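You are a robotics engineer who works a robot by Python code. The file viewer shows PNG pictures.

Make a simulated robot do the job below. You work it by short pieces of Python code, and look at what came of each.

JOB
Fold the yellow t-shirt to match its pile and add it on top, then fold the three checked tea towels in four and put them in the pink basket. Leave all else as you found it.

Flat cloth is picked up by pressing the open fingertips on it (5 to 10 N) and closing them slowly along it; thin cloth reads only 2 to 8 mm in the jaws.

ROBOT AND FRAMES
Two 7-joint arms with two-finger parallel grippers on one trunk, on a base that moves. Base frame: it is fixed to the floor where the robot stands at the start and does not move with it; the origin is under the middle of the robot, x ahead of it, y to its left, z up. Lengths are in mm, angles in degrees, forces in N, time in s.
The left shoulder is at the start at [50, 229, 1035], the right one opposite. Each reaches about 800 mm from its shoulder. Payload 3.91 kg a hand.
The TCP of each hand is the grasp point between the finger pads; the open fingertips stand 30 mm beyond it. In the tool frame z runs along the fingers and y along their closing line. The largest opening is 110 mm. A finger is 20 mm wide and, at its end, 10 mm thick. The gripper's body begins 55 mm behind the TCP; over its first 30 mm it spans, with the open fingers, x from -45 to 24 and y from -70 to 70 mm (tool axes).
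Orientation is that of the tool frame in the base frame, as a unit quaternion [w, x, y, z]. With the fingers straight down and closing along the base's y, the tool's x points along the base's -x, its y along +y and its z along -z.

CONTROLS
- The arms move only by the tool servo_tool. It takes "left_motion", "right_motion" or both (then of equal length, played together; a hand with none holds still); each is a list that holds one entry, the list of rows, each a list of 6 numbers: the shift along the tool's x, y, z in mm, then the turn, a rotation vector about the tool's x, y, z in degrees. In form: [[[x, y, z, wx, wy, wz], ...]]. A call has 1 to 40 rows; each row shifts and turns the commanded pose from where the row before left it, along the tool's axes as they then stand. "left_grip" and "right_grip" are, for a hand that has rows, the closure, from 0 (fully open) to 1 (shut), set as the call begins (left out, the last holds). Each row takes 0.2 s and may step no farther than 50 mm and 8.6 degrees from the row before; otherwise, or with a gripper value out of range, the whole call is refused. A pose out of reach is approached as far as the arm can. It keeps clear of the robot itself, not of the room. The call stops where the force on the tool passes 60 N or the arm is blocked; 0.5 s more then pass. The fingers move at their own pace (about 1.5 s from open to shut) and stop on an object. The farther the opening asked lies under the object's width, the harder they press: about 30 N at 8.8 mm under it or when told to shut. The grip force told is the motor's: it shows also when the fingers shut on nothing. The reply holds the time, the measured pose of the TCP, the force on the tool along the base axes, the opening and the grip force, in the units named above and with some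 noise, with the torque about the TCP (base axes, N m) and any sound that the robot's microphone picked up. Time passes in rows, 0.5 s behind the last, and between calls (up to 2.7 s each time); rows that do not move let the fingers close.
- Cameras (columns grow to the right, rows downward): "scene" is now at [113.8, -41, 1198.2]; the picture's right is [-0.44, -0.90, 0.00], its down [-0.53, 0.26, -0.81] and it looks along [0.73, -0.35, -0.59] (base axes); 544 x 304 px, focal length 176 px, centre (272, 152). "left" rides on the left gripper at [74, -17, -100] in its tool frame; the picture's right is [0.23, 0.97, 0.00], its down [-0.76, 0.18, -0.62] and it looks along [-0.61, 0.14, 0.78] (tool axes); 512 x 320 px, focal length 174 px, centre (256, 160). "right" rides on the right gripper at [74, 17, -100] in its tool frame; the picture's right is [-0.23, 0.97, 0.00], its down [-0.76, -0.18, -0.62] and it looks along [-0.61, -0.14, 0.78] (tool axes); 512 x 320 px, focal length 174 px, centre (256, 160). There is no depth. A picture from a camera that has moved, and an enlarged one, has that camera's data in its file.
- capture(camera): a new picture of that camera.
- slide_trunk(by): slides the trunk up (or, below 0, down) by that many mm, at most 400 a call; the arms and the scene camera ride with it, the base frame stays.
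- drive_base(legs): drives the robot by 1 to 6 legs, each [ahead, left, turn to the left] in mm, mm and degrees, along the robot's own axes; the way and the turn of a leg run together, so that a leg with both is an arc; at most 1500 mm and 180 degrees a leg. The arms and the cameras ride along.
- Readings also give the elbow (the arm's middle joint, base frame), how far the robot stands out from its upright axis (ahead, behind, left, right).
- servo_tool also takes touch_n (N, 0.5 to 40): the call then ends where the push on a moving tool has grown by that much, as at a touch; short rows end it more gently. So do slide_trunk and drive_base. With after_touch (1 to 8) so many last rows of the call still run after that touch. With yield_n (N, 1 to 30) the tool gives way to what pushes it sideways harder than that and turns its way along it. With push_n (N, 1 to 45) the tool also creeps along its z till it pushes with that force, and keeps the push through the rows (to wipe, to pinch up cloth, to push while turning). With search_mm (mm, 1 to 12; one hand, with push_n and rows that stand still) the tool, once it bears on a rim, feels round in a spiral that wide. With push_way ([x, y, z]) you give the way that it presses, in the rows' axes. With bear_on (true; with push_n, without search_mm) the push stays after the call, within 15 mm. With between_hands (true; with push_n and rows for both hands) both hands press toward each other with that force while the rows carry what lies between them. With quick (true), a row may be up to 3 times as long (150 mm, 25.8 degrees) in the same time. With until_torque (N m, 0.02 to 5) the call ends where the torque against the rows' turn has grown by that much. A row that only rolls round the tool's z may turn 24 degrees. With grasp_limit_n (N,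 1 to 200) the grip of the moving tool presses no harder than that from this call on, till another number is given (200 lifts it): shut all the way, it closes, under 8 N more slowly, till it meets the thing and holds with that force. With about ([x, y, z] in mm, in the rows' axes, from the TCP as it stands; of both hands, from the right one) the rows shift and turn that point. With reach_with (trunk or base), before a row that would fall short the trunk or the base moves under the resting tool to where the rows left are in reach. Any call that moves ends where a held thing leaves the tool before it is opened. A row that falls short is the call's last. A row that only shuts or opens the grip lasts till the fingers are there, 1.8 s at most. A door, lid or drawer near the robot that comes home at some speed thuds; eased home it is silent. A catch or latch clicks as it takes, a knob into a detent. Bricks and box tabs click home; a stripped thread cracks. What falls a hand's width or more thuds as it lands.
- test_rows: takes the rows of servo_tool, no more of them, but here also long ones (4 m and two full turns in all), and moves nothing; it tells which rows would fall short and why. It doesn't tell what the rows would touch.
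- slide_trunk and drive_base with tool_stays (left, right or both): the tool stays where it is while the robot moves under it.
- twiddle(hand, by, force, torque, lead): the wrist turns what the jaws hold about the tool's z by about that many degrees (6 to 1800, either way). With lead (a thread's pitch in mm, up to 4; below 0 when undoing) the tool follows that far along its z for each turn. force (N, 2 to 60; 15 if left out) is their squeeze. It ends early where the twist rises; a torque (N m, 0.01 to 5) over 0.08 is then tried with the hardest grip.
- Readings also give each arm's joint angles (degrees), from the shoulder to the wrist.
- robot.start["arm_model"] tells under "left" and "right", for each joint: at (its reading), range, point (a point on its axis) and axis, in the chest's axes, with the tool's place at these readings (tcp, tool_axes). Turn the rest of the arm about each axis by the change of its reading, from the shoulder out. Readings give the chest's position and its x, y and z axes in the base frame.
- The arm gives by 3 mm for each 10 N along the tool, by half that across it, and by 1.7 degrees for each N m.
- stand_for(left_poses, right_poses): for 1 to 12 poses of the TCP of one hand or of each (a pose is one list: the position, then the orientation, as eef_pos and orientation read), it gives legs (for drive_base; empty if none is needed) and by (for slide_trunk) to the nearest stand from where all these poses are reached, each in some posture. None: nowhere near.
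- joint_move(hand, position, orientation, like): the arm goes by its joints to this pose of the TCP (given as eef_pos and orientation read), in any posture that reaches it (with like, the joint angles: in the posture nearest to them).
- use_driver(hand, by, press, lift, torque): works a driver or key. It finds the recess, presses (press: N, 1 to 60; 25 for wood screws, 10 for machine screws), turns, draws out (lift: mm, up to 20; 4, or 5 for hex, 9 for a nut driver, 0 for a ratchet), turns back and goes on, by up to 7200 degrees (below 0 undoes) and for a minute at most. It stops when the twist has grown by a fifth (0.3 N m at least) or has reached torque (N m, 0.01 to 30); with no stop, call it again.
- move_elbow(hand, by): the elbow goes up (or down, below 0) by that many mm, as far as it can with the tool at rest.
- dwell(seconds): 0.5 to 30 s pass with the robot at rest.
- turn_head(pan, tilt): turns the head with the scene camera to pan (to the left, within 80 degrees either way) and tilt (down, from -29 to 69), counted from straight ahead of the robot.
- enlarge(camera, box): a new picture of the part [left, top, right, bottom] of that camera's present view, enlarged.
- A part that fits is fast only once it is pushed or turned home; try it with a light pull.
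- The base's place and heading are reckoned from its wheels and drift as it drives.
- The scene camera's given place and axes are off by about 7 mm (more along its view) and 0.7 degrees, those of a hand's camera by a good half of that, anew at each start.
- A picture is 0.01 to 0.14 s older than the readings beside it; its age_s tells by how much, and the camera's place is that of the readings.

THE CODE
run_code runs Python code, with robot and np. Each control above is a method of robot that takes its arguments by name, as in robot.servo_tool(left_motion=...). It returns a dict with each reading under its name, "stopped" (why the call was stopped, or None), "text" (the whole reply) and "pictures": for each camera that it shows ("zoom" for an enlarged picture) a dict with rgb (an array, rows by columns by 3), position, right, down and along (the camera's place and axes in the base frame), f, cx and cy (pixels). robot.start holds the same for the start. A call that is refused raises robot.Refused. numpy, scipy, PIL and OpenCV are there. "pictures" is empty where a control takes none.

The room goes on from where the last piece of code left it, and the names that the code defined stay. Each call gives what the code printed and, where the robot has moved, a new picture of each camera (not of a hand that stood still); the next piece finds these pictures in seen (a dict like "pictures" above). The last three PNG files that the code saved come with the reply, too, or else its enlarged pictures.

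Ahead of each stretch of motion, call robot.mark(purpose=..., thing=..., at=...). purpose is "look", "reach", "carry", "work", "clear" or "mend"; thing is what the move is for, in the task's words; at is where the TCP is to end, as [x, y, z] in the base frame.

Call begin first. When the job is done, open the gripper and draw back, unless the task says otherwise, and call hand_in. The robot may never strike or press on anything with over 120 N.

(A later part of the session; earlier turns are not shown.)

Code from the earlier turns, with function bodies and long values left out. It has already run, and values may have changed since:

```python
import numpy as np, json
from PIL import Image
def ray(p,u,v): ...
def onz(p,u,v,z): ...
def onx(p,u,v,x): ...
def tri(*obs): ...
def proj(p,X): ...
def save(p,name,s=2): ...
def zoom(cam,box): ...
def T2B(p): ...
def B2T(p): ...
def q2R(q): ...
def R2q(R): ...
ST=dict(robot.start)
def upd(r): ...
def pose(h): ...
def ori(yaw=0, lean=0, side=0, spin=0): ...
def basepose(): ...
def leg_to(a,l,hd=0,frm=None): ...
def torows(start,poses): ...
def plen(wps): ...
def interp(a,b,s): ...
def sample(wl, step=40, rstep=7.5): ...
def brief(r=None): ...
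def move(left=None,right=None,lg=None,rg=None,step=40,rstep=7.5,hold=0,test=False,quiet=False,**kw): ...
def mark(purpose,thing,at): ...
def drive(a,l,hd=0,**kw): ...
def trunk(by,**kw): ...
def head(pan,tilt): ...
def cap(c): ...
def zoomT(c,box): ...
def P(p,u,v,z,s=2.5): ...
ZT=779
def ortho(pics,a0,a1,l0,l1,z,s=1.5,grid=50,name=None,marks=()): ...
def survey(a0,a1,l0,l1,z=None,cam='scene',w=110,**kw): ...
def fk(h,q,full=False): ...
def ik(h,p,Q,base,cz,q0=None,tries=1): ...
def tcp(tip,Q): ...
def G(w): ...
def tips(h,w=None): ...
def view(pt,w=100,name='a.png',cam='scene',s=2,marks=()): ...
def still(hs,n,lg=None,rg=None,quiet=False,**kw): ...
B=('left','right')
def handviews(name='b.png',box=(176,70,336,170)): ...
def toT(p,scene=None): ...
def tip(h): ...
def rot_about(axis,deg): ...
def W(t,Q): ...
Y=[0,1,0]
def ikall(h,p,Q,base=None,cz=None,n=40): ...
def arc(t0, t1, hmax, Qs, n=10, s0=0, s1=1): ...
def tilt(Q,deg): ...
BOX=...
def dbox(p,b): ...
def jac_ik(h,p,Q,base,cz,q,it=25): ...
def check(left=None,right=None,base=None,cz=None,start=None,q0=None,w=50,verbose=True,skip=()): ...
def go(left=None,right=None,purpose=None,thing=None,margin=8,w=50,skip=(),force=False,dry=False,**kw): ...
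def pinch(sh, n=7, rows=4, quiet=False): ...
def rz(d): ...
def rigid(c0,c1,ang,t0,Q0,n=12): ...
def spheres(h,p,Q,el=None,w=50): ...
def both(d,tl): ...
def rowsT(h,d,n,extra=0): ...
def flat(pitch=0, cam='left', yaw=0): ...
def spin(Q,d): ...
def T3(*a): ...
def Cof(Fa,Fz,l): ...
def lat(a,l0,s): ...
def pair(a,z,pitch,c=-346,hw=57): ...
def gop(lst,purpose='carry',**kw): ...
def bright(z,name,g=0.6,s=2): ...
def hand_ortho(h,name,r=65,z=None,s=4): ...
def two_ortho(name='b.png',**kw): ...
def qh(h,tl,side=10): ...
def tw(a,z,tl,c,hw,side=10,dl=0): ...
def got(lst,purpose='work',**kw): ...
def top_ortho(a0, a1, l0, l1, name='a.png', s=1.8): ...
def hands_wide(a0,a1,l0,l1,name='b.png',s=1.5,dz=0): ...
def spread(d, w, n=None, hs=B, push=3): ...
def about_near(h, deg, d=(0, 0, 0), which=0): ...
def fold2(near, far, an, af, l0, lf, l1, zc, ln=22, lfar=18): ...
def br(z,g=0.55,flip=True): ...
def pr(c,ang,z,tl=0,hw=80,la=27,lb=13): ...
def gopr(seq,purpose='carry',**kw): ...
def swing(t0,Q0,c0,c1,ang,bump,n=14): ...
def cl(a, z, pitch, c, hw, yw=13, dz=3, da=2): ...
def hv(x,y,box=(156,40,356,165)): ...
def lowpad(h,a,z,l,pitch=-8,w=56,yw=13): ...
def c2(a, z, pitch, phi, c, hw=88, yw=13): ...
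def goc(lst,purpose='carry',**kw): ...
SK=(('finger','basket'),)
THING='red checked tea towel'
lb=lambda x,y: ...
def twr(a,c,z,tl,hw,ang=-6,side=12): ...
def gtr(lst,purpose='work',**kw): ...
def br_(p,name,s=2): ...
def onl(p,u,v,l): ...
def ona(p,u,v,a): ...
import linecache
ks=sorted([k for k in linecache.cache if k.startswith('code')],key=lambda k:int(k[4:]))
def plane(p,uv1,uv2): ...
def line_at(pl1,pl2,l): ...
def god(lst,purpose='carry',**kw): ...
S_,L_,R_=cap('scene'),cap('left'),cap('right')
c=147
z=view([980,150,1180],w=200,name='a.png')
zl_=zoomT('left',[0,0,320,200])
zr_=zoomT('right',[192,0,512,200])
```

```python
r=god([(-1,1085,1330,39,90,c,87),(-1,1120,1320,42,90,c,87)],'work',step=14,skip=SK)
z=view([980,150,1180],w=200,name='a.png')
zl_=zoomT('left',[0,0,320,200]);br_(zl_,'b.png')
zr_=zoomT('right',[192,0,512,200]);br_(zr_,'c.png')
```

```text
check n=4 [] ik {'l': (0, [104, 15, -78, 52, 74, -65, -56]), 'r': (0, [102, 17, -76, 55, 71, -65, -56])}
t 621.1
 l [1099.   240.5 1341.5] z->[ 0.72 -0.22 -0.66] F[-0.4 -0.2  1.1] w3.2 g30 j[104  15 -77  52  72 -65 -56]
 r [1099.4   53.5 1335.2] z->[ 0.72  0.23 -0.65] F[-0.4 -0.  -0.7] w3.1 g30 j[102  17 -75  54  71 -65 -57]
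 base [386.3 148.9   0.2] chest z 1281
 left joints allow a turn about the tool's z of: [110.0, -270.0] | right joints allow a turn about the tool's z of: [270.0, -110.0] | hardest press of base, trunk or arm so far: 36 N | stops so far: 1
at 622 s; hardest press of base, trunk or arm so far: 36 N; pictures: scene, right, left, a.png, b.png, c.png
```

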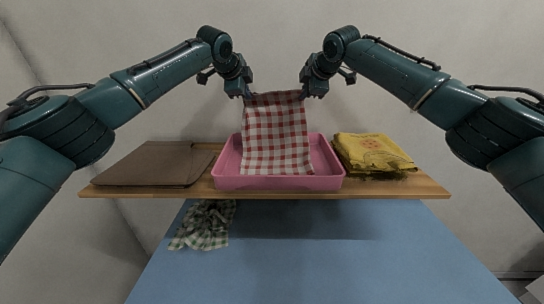

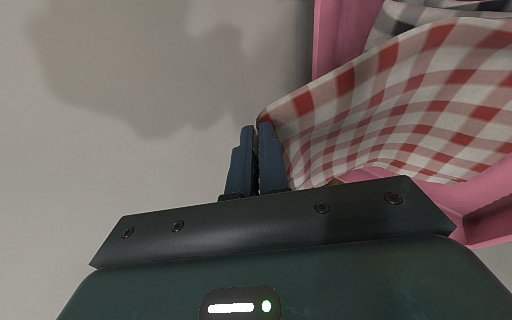

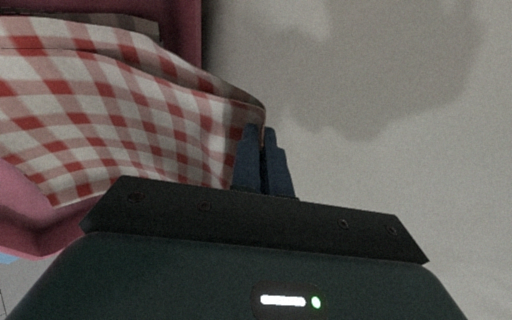

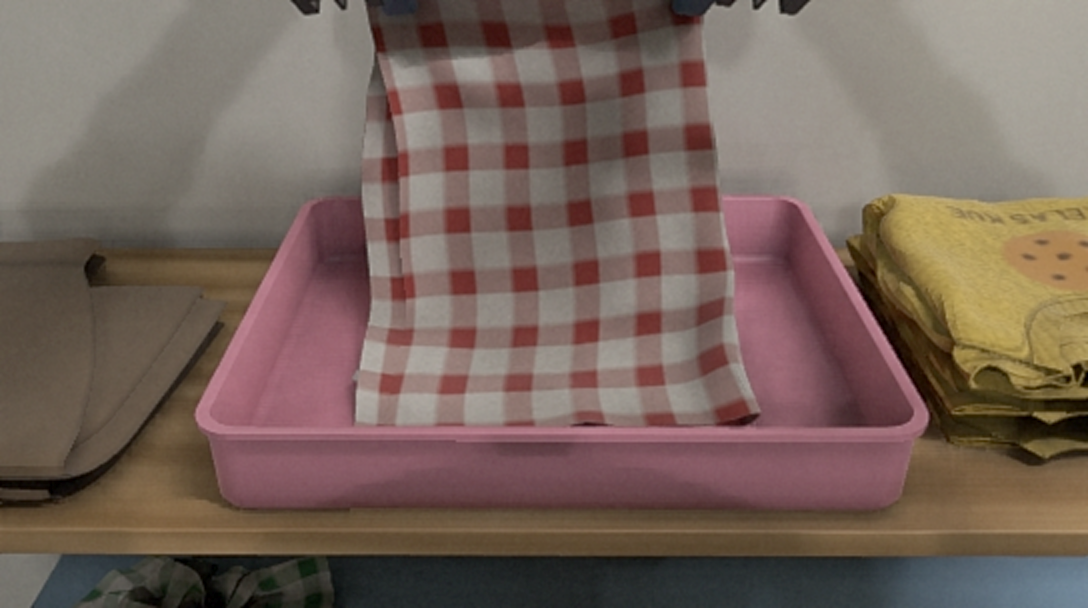

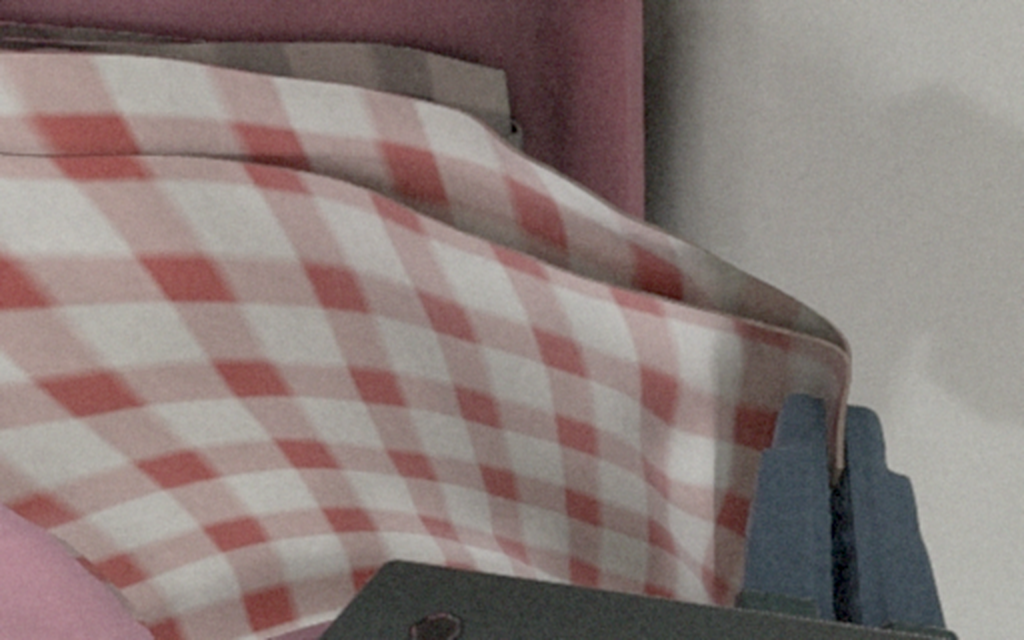

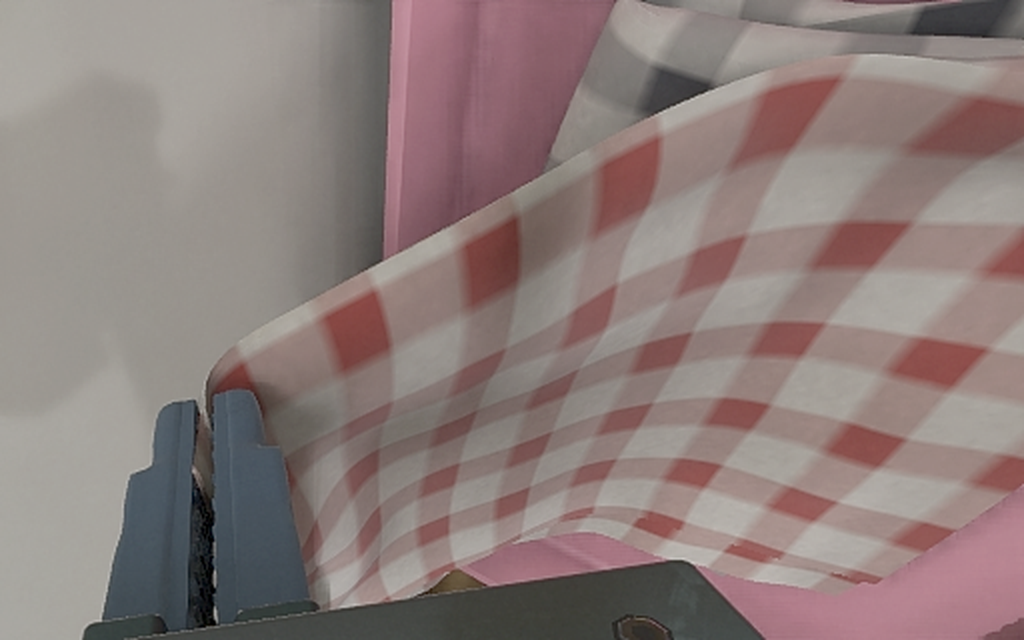

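```python
S_,L_,R_=cap('scene'),cap('left'),cap('right')
print('scene',[onz(z,u/2,v/2,1122).round() for u,v in[(358,423),(585,422),(760,415)]])
print('BR',tri((z,760/2,415/2),(L_,51,207)))
print('R cam hem',[onz(R_,u,v,1122).round() for u,v in[(468,182),(440,183),(375,166),(330,182)]])
print('L cam hem',[onz(L_,u,v,1128).round() for u,v in[(51,207),(75,202),(105,192)]])
save(np.asarray(R_['rgb']).astype(np.uint8)[60:260,300:],'a.png',4);br_({'rgb':np.asarray(L_['rgb'])[60:260,:200]},'b.png',4)
print(tip('left'),tip('right'))
```

```text
scene [array([ 950.,  258., 1122.]), array([ 951.,  128., 1122.]), array([ 958.,   27., 1122.])]
BR (array([ 931.27192691,   33.98151897, 1143.12309299]), [1.0872125005706939, 1.0872125005707038])
R cam hem [array([ 944.,  224., 1122.]), array([ 964.,  248., 1122.]), array([1049.,  274., 1122.]), array([1126.,  416., 1122.])]
L cam hem [array([ 925.,   13., 1128.]), array([ 948.,   -0., 1128.]), array([ 987.,  -11., 1128.])]
[1120.6744045   233.87259059 1321.83655048] [1120.99929456   60.30847338 1315.55474541]
at 622 s; hardest press of base, trunk or arm so far: 36 N; pictures: a.png, b.png
```

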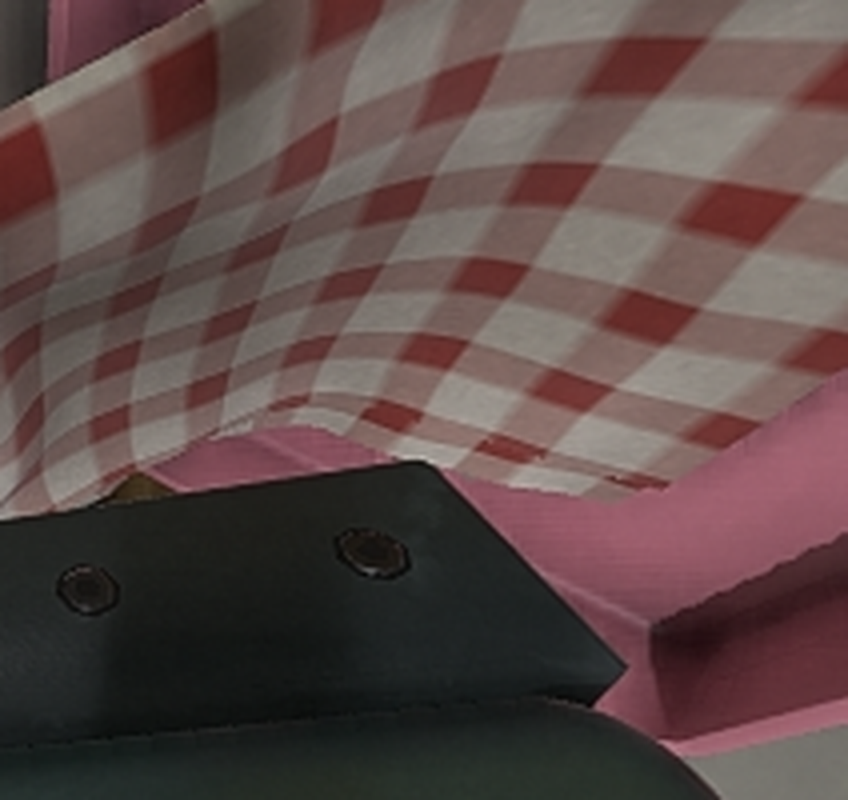

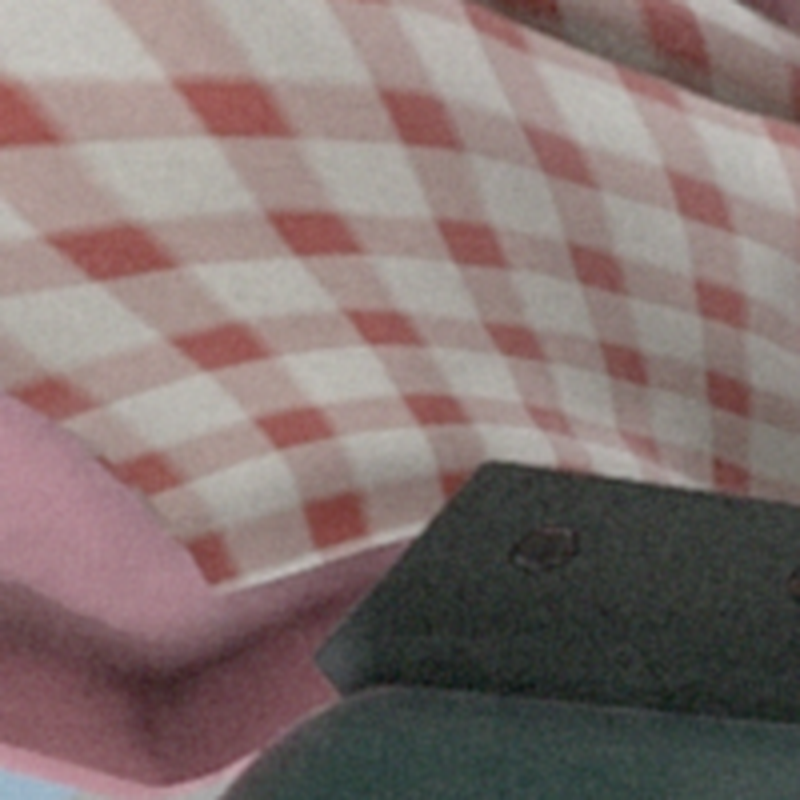

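```python
r=god([(0,1104,1288,45,90,c,87),(0,1085,1260,48,85,c,87),(1,1037,1214,60,50,c,87),(2,992,1172,72,25,c,87),(2,970,1153,80,10,c,87)],'work',step=16,skip=SK)
print(tip('left'),tip('right'))
z=view([1000,150,1140],w=160,name='a.png')
handviews(box=(106,20,406,207))
```

```text
check n=9 [] ik {'l': (0, [93, 24, -78, 73, 90, -87, -43]), 'r': (0, [91, 26, -77, 75, 89, -87, -42])}
t 624.8
 l [ 966.4  242.1 1185.4] z->[ 0.16 -0.23 -0.96] F[ 0.1 -0.3  1.3] w3.2 g30 j[ 93  24 -79  72  91 -87 -43]
 r [ 961.9   53.9 1180.7] z->[ 0.17  0.23 -0.96] F[-0.3  0.3 -0.4] w3.1 g30 j[ 92  26 -78  75  90 -87 -42]
 base [386.2 149.    0.2] chest z 1282
 left joints allow a turn about the tool's z of: [120.0, -210.0] | right joints allow a turn about the tool's z of: [210.0, -130.0] | hardest press of base, trunk or arm so far: 36 N | stops so far: 1
[ 971.20737221  235.29398537 1156.58822158] [ 966.87007431   60.70351172 1151.90972555]
at 625 s; hardest press of base, trunk or arm so far: 36 N; pictures: scene, right, left, a.png, b.png
```

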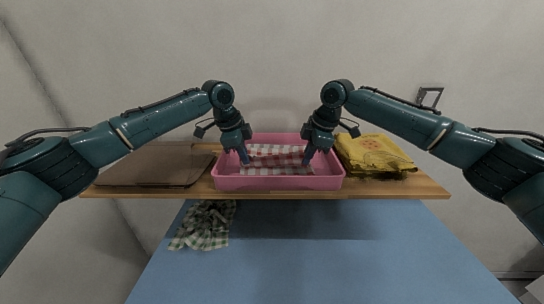

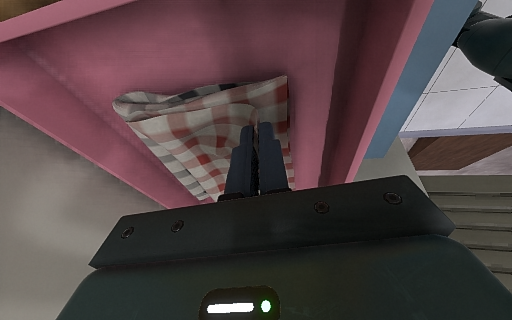

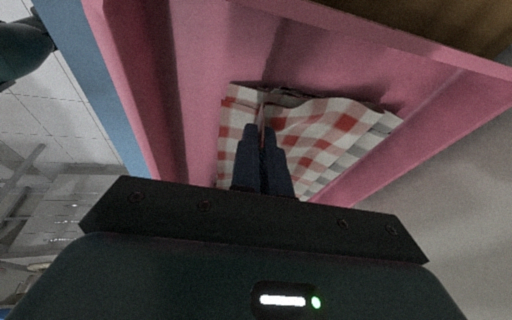

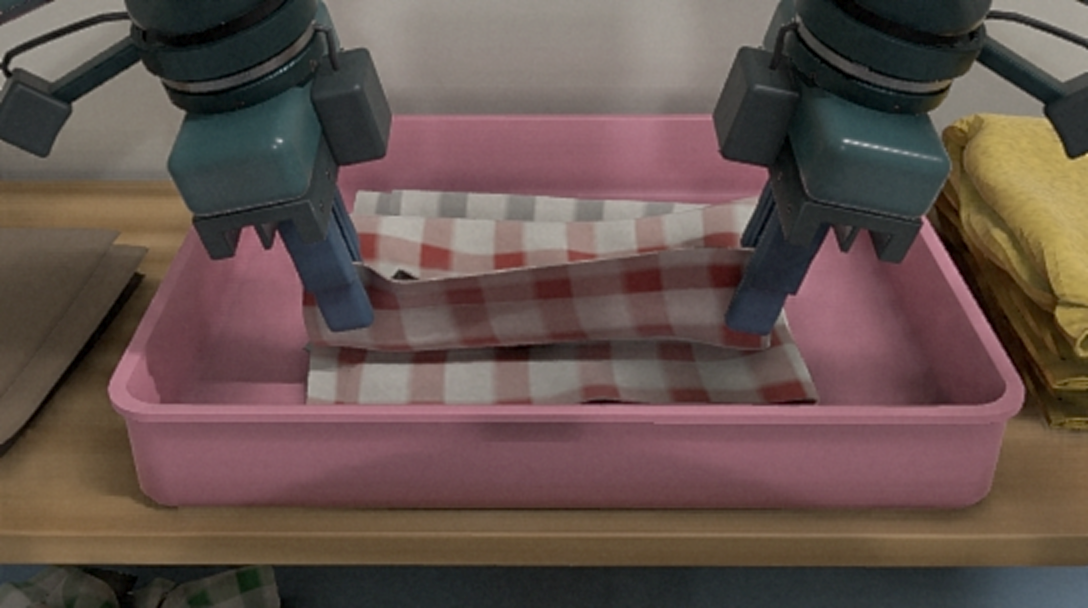

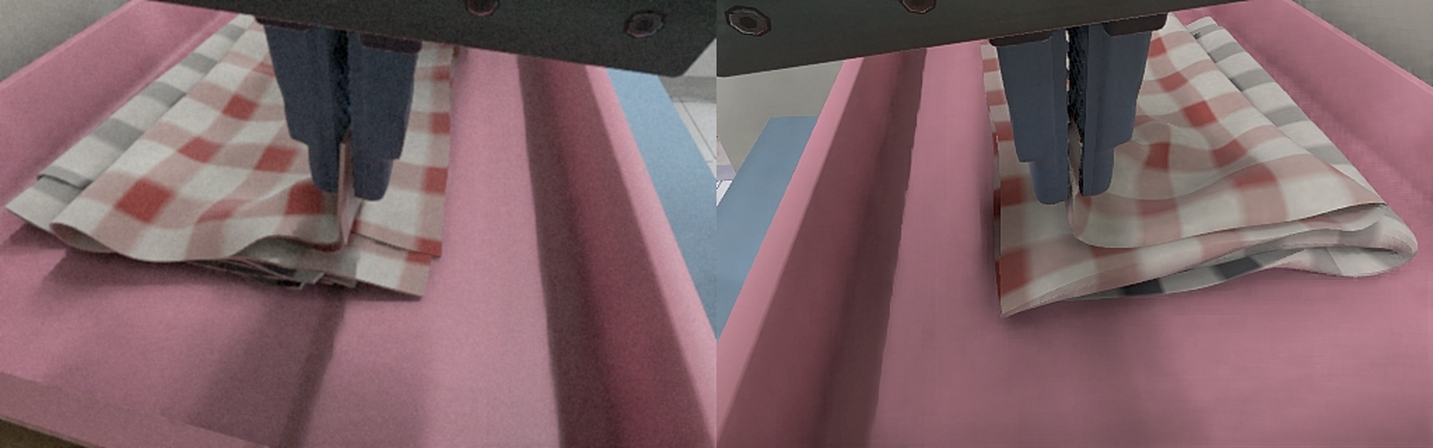

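```python
S_,L_,R_=cap('scene'),cap('left'),cap('right')
bx=(106,20,406,207)
print('L hem',[onz(L_,*hv(x,y,bx),zz).round() for x,y,zz in[(422,298,1125),(441,255,1127),(450,130,1125)]],'L fold',onz(L_,*hv(50,222,bx),1140).round(),'L sag',onl(L_,*hv(342,248,bx),252).round())
print('R hem',[onz(R_,*hv(x-717,y,bx),zz).round() for x,y,zz in[(1002,317,1128),(997,140,1122)]],'R fold',onz(R_,*hv(1388-717,205,bx),1135).round(),'R sag',onl(R_,*hv(1080-717,240,bx),50).round())
print(tri((z,817/2,400/2),(R_,*hv(1002-717,317,bx))))
```

```text
L hem [array([ 947.,  260., 1125.]), array([ 942.,  243., 1127.]), array([ 942.,  168., 1125.])] L fold [1099.  260. 1140.] L sag [ 976.  252. 1136.]
R hem [array([ 938.,   26., 1128.]), array([ 943.,  117., 1122.])] R fold [1106.   43. 1135.] R sag [ 969.   50. 1128.]
(array([ 939.02075246,   27.96940226, 1128.67724782]), [2.7624607396521377, 2.7624607396522696])
at 625 s; hardest press of base, trunk or arm so far: 36 N; pictures: none, as the robot has not moved
```

```python
QL=rot_about(Y,86)@flat(0,'left',-13);QR=rot_about(Y,86)@flat(0,'right',13)
r=go([W([957,235,1153],QL)],[W([954,61,1148],QR)],'clear',w=22,step=5,skip=SK,lg=G(44),rg=G(44),hold=1,quiet=True)
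r=go([W([953,238,1185],QL),W([945,258,1240],QL)],[W([950,58,1182],QR),W([945,42,1240],QR)],'clear',w=22,step=25,skip=SK)
z=view([1000,150,1140],w=160,name='a.png')
handviews(box=(106,20,406,207))
```

```text
check n=1 [] ik {'l': (0, [93, 23, -79, 70, 94, -91, -43]), 'r': (0, [92, 25, -78, 72, 93, -91, -42])}
 check n=4 [] ik {'l': (0, [101, 25, -75, 68, 99, -100, -44]), 'r': (0, [100, 25, -74, 68, 98, -100, -43])}
t 627.4
 l [ 943.7  264.9 1269. ] z->[ 0.07 -0.23 -0.97] F[-0.1 -0.6  0.9] w43.9 g0 j[101  24 -76  68  99 -99 -44]
 r [ 943.9   35.7 1269.9] z->[ 0.07  0.23 -0.97] F[-0.3  0.1 -0.1] w43.6 g0 j[ 101   25  -75   68   98 -100  -44]
 base [386.3 148.9   0.2] chest z 1281
 left joints allow a turn about the tool's z of: [120.0, -220.0] | right joints allow a turn about the tool's z of: [220.0, -120.0] | hardest press of base, trunk or arm so far: 36 N | stops so far: 1
at 627 s; hardest press of base, trunk or arm so far: 36 N; pictures: scene, right, left, a.png, b.png
```

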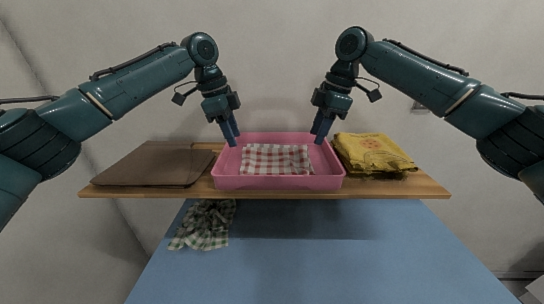

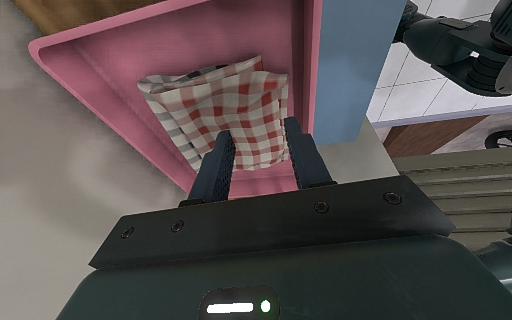

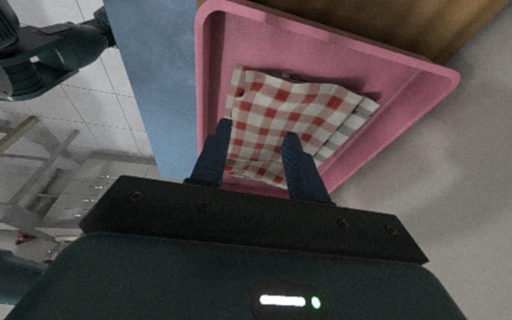

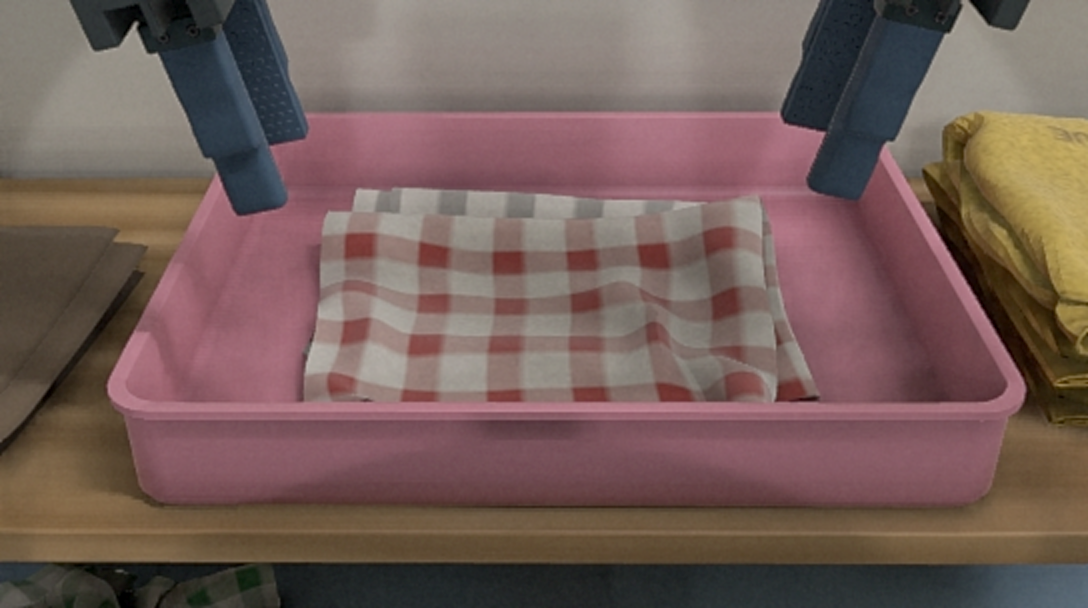

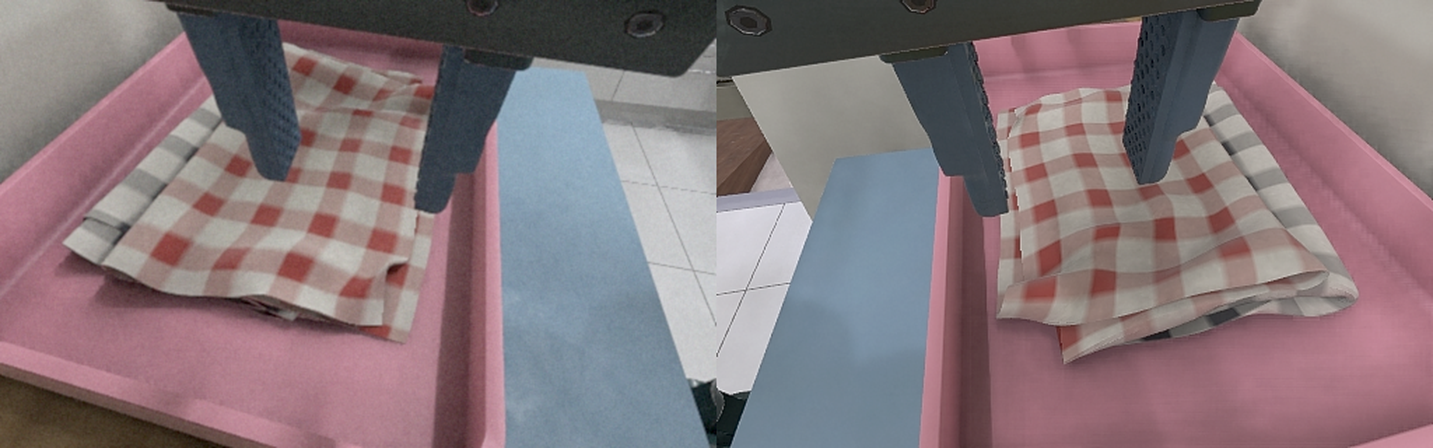

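```python
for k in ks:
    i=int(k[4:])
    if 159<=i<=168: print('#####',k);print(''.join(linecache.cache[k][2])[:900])
THING='green checked tea towel'
e=tw(850,1235,-15,148,150)
r=go([e[0]],[e[1]],'clear',thing='red checked tea towel',w=20,lg=G(40),rg=G(40),quiet=True)
mark('reach',THING,[735,545,1035])
drive(270,395)
print(tip('left'),tip('right'))
```

```text
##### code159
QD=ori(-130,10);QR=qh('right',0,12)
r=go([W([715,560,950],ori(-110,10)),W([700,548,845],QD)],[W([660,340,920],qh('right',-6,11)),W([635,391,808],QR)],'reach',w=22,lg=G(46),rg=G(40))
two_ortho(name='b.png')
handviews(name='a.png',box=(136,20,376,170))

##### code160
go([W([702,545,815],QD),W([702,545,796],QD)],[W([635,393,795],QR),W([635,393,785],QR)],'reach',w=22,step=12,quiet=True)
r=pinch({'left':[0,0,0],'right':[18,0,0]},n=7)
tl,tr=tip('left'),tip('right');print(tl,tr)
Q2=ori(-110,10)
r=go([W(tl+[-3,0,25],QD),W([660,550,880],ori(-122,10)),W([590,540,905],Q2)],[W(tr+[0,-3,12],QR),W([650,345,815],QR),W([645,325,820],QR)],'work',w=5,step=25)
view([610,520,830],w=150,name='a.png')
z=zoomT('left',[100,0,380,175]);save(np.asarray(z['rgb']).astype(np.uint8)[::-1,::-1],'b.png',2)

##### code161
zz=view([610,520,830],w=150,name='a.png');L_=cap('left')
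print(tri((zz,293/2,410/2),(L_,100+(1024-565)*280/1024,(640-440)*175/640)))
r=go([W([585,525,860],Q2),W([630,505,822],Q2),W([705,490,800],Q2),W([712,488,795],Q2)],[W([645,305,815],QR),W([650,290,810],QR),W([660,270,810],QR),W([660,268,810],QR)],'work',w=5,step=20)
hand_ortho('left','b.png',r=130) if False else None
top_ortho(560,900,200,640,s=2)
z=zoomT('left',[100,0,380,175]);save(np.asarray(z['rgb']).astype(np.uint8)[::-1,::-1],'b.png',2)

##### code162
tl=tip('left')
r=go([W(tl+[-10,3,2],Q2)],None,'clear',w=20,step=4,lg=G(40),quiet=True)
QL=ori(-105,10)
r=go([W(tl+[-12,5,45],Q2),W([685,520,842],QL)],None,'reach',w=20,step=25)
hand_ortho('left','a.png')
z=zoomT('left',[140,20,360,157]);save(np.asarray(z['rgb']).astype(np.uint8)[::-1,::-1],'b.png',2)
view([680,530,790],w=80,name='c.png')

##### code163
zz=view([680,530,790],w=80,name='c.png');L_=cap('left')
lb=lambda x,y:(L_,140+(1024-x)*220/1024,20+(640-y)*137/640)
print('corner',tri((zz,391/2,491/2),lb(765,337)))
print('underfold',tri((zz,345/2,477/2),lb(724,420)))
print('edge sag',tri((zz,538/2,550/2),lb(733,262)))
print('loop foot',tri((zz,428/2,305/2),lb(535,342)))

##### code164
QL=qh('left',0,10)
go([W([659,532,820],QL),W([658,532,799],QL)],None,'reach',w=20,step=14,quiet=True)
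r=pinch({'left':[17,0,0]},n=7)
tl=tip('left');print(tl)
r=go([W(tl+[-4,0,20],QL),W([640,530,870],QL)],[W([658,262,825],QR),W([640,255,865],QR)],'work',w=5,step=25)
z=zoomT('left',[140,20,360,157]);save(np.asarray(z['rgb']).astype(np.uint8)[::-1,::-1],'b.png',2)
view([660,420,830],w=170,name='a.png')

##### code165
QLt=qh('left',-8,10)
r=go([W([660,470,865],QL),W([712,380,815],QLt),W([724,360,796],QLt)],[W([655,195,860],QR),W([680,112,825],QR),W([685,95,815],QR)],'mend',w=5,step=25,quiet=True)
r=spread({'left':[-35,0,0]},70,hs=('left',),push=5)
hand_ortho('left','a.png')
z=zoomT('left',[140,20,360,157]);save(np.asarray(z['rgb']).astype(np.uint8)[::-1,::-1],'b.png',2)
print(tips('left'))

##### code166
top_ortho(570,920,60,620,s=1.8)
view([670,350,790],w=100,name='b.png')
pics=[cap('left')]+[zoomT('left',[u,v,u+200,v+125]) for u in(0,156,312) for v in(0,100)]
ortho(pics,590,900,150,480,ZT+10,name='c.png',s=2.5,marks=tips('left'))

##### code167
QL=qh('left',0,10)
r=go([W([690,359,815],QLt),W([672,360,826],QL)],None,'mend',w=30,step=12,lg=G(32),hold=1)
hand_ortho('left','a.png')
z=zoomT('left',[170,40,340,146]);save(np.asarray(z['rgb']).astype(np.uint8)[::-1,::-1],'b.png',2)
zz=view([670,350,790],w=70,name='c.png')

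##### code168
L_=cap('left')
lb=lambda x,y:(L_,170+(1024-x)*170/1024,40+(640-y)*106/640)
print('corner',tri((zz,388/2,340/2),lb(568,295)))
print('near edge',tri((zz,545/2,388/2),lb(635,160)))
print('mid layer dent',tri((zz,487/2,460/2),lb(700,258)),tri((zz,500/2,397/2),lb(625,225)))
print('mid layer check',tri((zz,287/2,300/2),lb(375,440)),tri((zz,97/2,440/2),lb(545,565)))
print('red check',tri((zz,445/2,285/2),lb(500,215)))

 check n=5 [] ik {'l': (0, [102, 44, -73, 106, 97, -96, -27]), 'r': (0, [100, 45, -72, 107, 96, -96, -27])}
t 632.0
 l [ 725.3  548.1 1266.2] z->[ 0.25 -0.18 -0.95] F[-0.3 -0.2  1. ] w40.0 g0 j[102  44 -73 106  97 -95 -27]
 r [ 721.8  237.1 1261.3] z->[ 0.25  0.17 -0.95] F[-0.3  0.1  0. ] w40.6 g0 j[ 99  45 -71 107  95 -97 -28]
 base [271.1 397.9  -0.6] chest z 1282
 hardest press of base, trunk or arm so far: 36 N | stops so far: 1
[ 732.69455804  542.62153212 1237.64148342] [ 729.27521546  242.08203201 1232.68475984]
at 632 s; hardest press of base, trunk or arm so far: 36 N; pictures: scene, right, left
```

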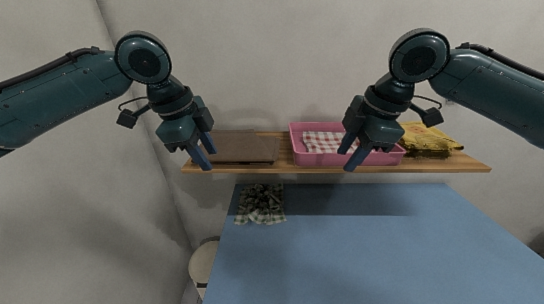

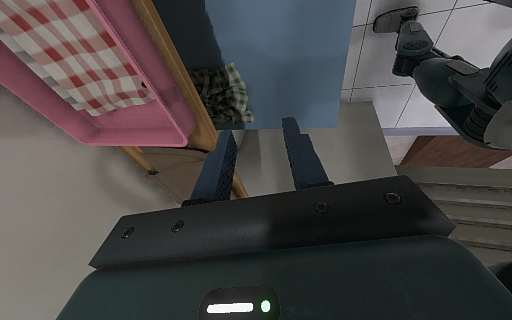

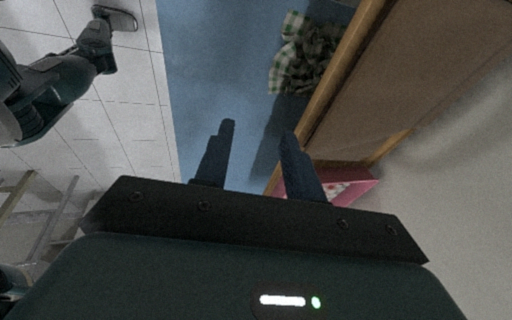

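```python
trunk(-199);head(0,38)
survey(860,1200,310,640,name='a.png',s=3,z=ZT+4,w=70)
zs=view([1000,465,790],w=90,name='b.png')
zr_=zoomT('right',[130,60,270,148]);br_({'rgb':np.asarray(zr_['rgb'])[::-1,::-1]},'c.png')
```

```text
t 635.2
 l [ 725.1  548.1 1067.8] z->[ 0.25 -0.18 -0.95] F[-0.4 -0.   1. ] w40.0 g0 j[102  44 -73 106  97 -95 -27]
 r [ 721.6  237.3 1062.9] z->[ 0.25  0.17 -0.95] F[-0.5  0.3 -0.2] w40.6 g0 j[ 99  45 -71 107  96 -97 -28]
 base [270.9 398.2  -0.6] chest z 1082
 hardest press of base, trunk or arm so far: 36 N | stops so far: 1
at 636 s; hardest press of base, trunk or arm so far: 36 N; pictures: scene, right, left, a.png, b.png, c.png
```

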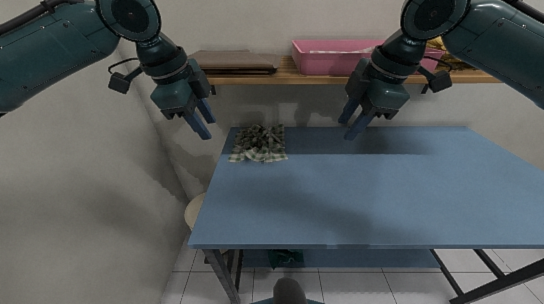

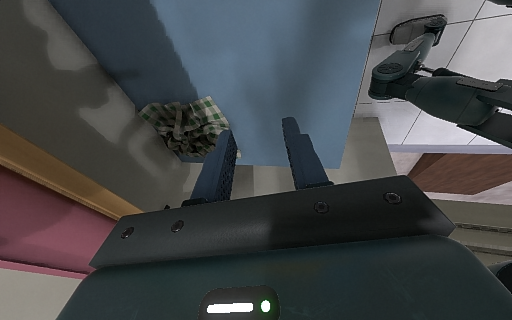

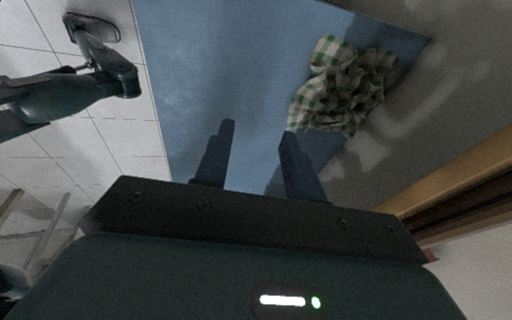

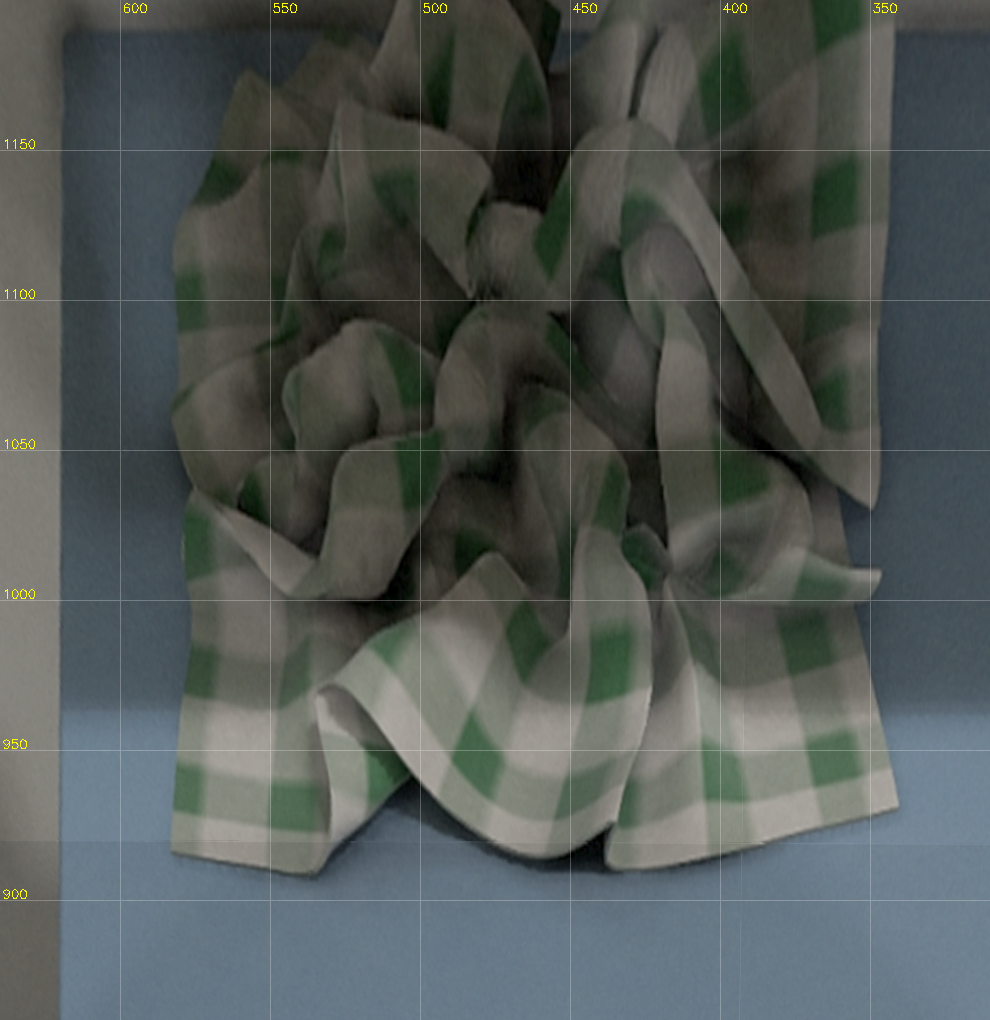

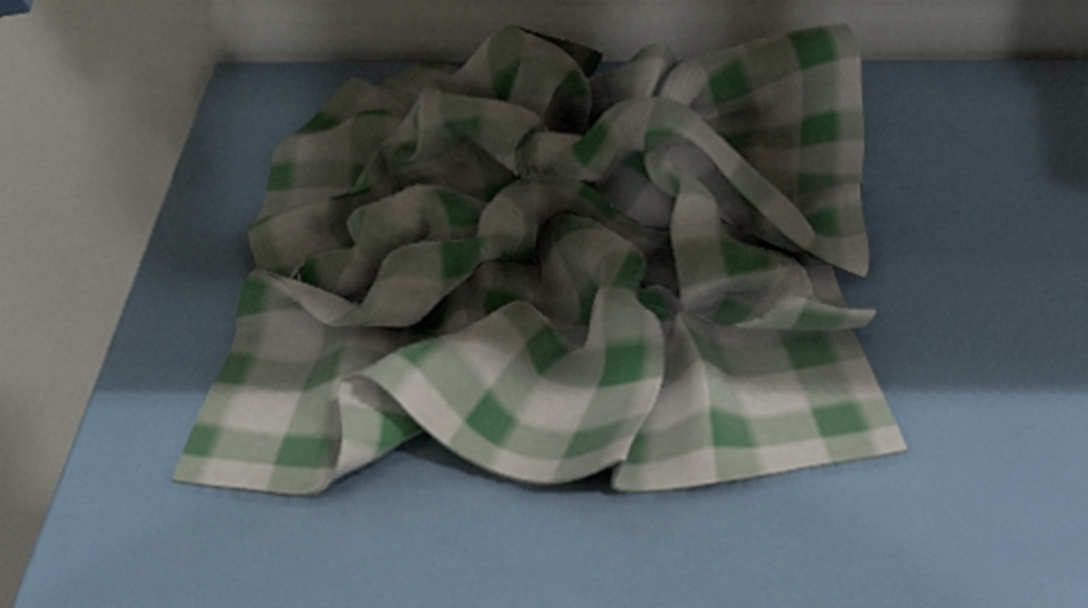

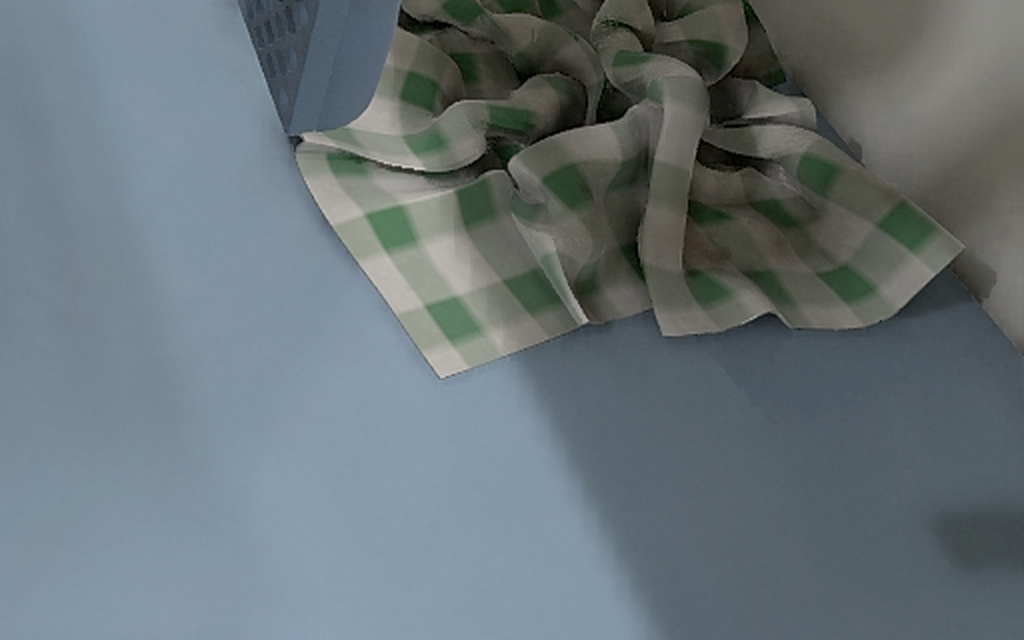

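```python
print(BOX)
for side,tl in[(10,0),(20,0),(25,0),(30,0),(35,0),(10,-15),(10,-20),(10,-25),(15,-20),(20,-10)]:
    QL=qh('left',tl,side);QR=qh('right',tl,side)
    print(side,tl,end=' ')
    check([W([800,560,830],QL),W([944,567,805],QL),W([944,567,787],QL)],[W([800,355,825],QR),W([955,358,800],QR),W([955,358,780],QR)],w=20)
```

```text
{'shelf': ([886, -325, 1083], [1215, 900, 1110]), 'wall': ([1203, -2000, 0], [1400, 2000, 2500]), 'table': ([594, -597, 750], [1192, 617, 779]), 'basket': ([882, -40, 1108], [1174, 332, 1169]), 'pile': ([920, -260, 1108], [1160, -58, 1188]), 'brk': ([930, -298, 1055], [1210, -268, 1090]), 'lwall': ([300, 1005, 0], [1400, 1200, 2500]), 'brk2': ([1170, -298, 940], [1210, -268, 1090])}
10 0  check n=18 [(-15, ('l', 'wrist', 'shelf'), 13), (-11, ('r', 'wrist', 'shelf'), 13), (-3, ('l', 'forearm', 'shelf'), 16), (1, ('r', 'forearm', 'shelf'), 16), (13, ('r', 'wrist', 'basket'), 12), (25, ('r', 'forearm', 'basket'), 15)] ik {'l': (14, [83, 0, -83, 2, 93, -82, -88]), 'r': (42, [81, -11, -84, 5, 92, -76, -75])}
20 0  check n=17 [(-5, ('l', 'wrist', 'shelf'), 12), (-2, ('r', 'wrist', 'shelf'), 12), (6, ('l', 'forearm', 'shelf'), 15), (10, ('r', 'forearm', 'shelf'), 14), (23, ('r', 'wrist', 'basket'), 12), (33, ('r', 'forearm', 'basket'), 14)] ik {'l': (15, [81, 3, -79, 3, 100, -82, -93]), 'r': (38, [79, -2, -79, 18, 95, -74, -74])}
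25 0  check n=17 [(2, ('l', 'wrist', 'shelf'), 12), (6, ('r', 'wrist', 'shelf'), 12), (12, ('l', 'forearm', 'shelf'), 15), (16, ('r', 'forearm', 'shelf'), 14), (30, ('r', 'wrist', 'basket'), 12)] ik {'l': (17, [81, 5, -77, 2, 103, -82, -96]), 'r': (37, [78, -1, -77, 17, 98, -74, -77])}
30 0  check n=17 [(10, ('l', 'wrist', 'shelf'), 12), (14, ('r', 'wrist', 'shelf'), 12), (20, ('l', 'forearm', 'shelf'), 15), (23, ('r', 'forearm', 'shelf'), 14)] ik {'l': (19, [80, 6, -75, 2, 106, -83, -98]), 'r': (36, [77, 0, -74, 17, 101, -73, -80])}
35 0  check n=18 [(21, ('l', 'wrist', 'shelf'), 13), (25, ('r', 'wrist', 'shelf'), 13), (32, ('l', 'forearm', 'shelf'), 16), (32, ('r', 'forearm', 'shelf'), 15), (33, ('r', 'cam', 'table'), 17)] ik {'l': (19, [77, 16, -75, 20, 110, -79, -91]), 'r': (36, [76, 2, -72, 18, 104, -73, -83])}
10 -15  check n=17 [(2, ('l', 'wrist', 'shelf'), 15), (5, ('r', 'wrist', 'shelf'), 14), (24, ('r', 'forearm', 'shelf'), 15), (28, ('l', 'forearm', 'shelf'), 15), (29, ('r', 'wrist', 'basket'), 14)] ik {'l': (0, [79, 22, -83, 49, 83, -67, -65]), 'r': (0, [79, -4, -82, 22, 81, -66, -67])}
10 -20  check n=17 [(10, ('l', 'wrist', 'shelf'), 15), (13, ('r', 'wrist', 'shelf'), 15)] ik {'l': (0, [78, 26, -84, 57, 79, -62, -60]), 'r': (0, [78, 3, -84, 37, 75, -62, -57])}
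10 -25  check n=17 [(23, ('l', 'wrist', 'shelf'), 15), (24, ('r', 'wrist', 'shelf'), 15)] ik {'l': (0, [77, 30, -85, 64, 74, -57, -55]), 'r': (0, [77, 7, -85, 47, 70, -58, -50])}
15 -20  check n=17 [(14, ('l', 'wrist', 'shelf'), 15), (17, ('r', 'wrist', 'shelf'), 15)] ik {'l': (0, [76, 28, -82, 57, 83, -60, -65]), 'r': (0, [77, 5, -81, 39, 79, -60, -61])}
20 -10  check n=17 [(4, ('l', 'wrist', 'shelf'), 14), (8, ('r', 'wrist', 'shelf'), 13), (20, ('r', 'forearm', 'shelf'), 15), (22, ('l', 'forearm', 'shelf'), 15), (31, ('r', 'wrist', 'basket'), 13)] ik {'l': (0, [78, 20, -79, 36, 95, -70, -79]), 'r': (9, [80, -11, -75, 2, 92, -68, -85])}
at 636 s; hardest press of base, trunk or arm so far: 36 N; pictures: none, as the robot has not moved
```

```python
def WE(E,Q,w=40):
    y=Q[:,1]*(-1 if Q[0,1]>0 else 1)
    return (np.array(E,float)-30*Q[:,2]-(w/2+10)*y,Q)
def Epos(h):
    p,Q=pose(h);y=Q[:,1]*(-1 if Q[0,1]>0 else 1);return p+30*Q[:,2]+(ST[h+'_width']/2+10)*y
QL=qh('left',-27,10);QR=qh('right',-27,10)
Lp=[WE([770,555,900],QL),WE([850,563,825],QL),WE([915,565,810],QL)]
Rp=[WE([770,300,895],QR),WE([860,350,820],QR),WE([928,359,804],QR)]
print(go(Lp,Rp,dry=True,w=20))
go(Lp,Rp,'reach',w=20)
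print(Epos('left'),Epos('right'))
def e_ortho(name='b.png',r=60,s=5):
    ims=[]
    for h in B:
        t=Epos(h);z=ZT+(6 if h=='left' else 1.5);p,Q=pose(h);xx=Q[:,0]
        zz=zoomT(h,[136,20,376,170]);ortho([cap(h),zz],t[0]-r+15,t[0]+r+15,t[1]-r,t[1]+r,z,name='_t.png',s=s,grid=20,marks=[t+10*xx,t-10*xx]);ims.append(np.array(Image.open('_t.png')))
    import os;os.remove('_t.png');H=min(len(i) for i in ims);Image.fromarray(np.hstack([i[:H] for i in ims])).save(name)
e_ortho()
```

```text
check n=15 [(12, ('r', 'wrist', 'shelf'), 14), (13, ('l', 'wrist', 'shelf'), 14), (35, ('r', 'wrist', 'basket'), 14)] ik {'l': (0, [80, 32, -84, 69, 73, -60, -52]), 'r': (0, [80, 10, -84, 53, 68, -61, -46])}
True
 check n=15 [(12, ('r', 'wrist', 'shelf'), 14), (13, ('l', 'wrist', 'shelf'), 14), (35, ('r', 'wrist', 'basket'), 14)] ik {'l': (0, [80, 32, -84, 69, 73, -60, -52]), 'r': (0, [80, 10, -84, 53, 68, -61, -46])}
t 639.3
 l [928.1 569.5 850.7] z->[ 0.45 -0.18 -0.88] F[-0.9 -0.3  1. ] w40.0 g0 j[ 79  31 -83  68  73 -60 -53]
 r [941.2 353.3 843.5] z->[ 0.45  0.17 -0.88] F[-0.4  0.1 -0.1] w40.6 g0 j[ 79  10 -83  52  67 -61 -48]
 base [271.  398.2  -0.6] chest z 1083
 left joints allow a turn about the tool's z of: [120.0, -230.0] | right joints allow a turn about the tool's z of: [230.0, -120.0] | hardest press of base, trunk or arm so far: 36 N | stops so far: 1
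[914.7619152  564.14441225 810.79453838] [927.57872519 358.44027965 803.43129805]
at 639 s; hardest press of base, trunk or arm so far: 36 N; pictures: scene, right, left, b.png
```

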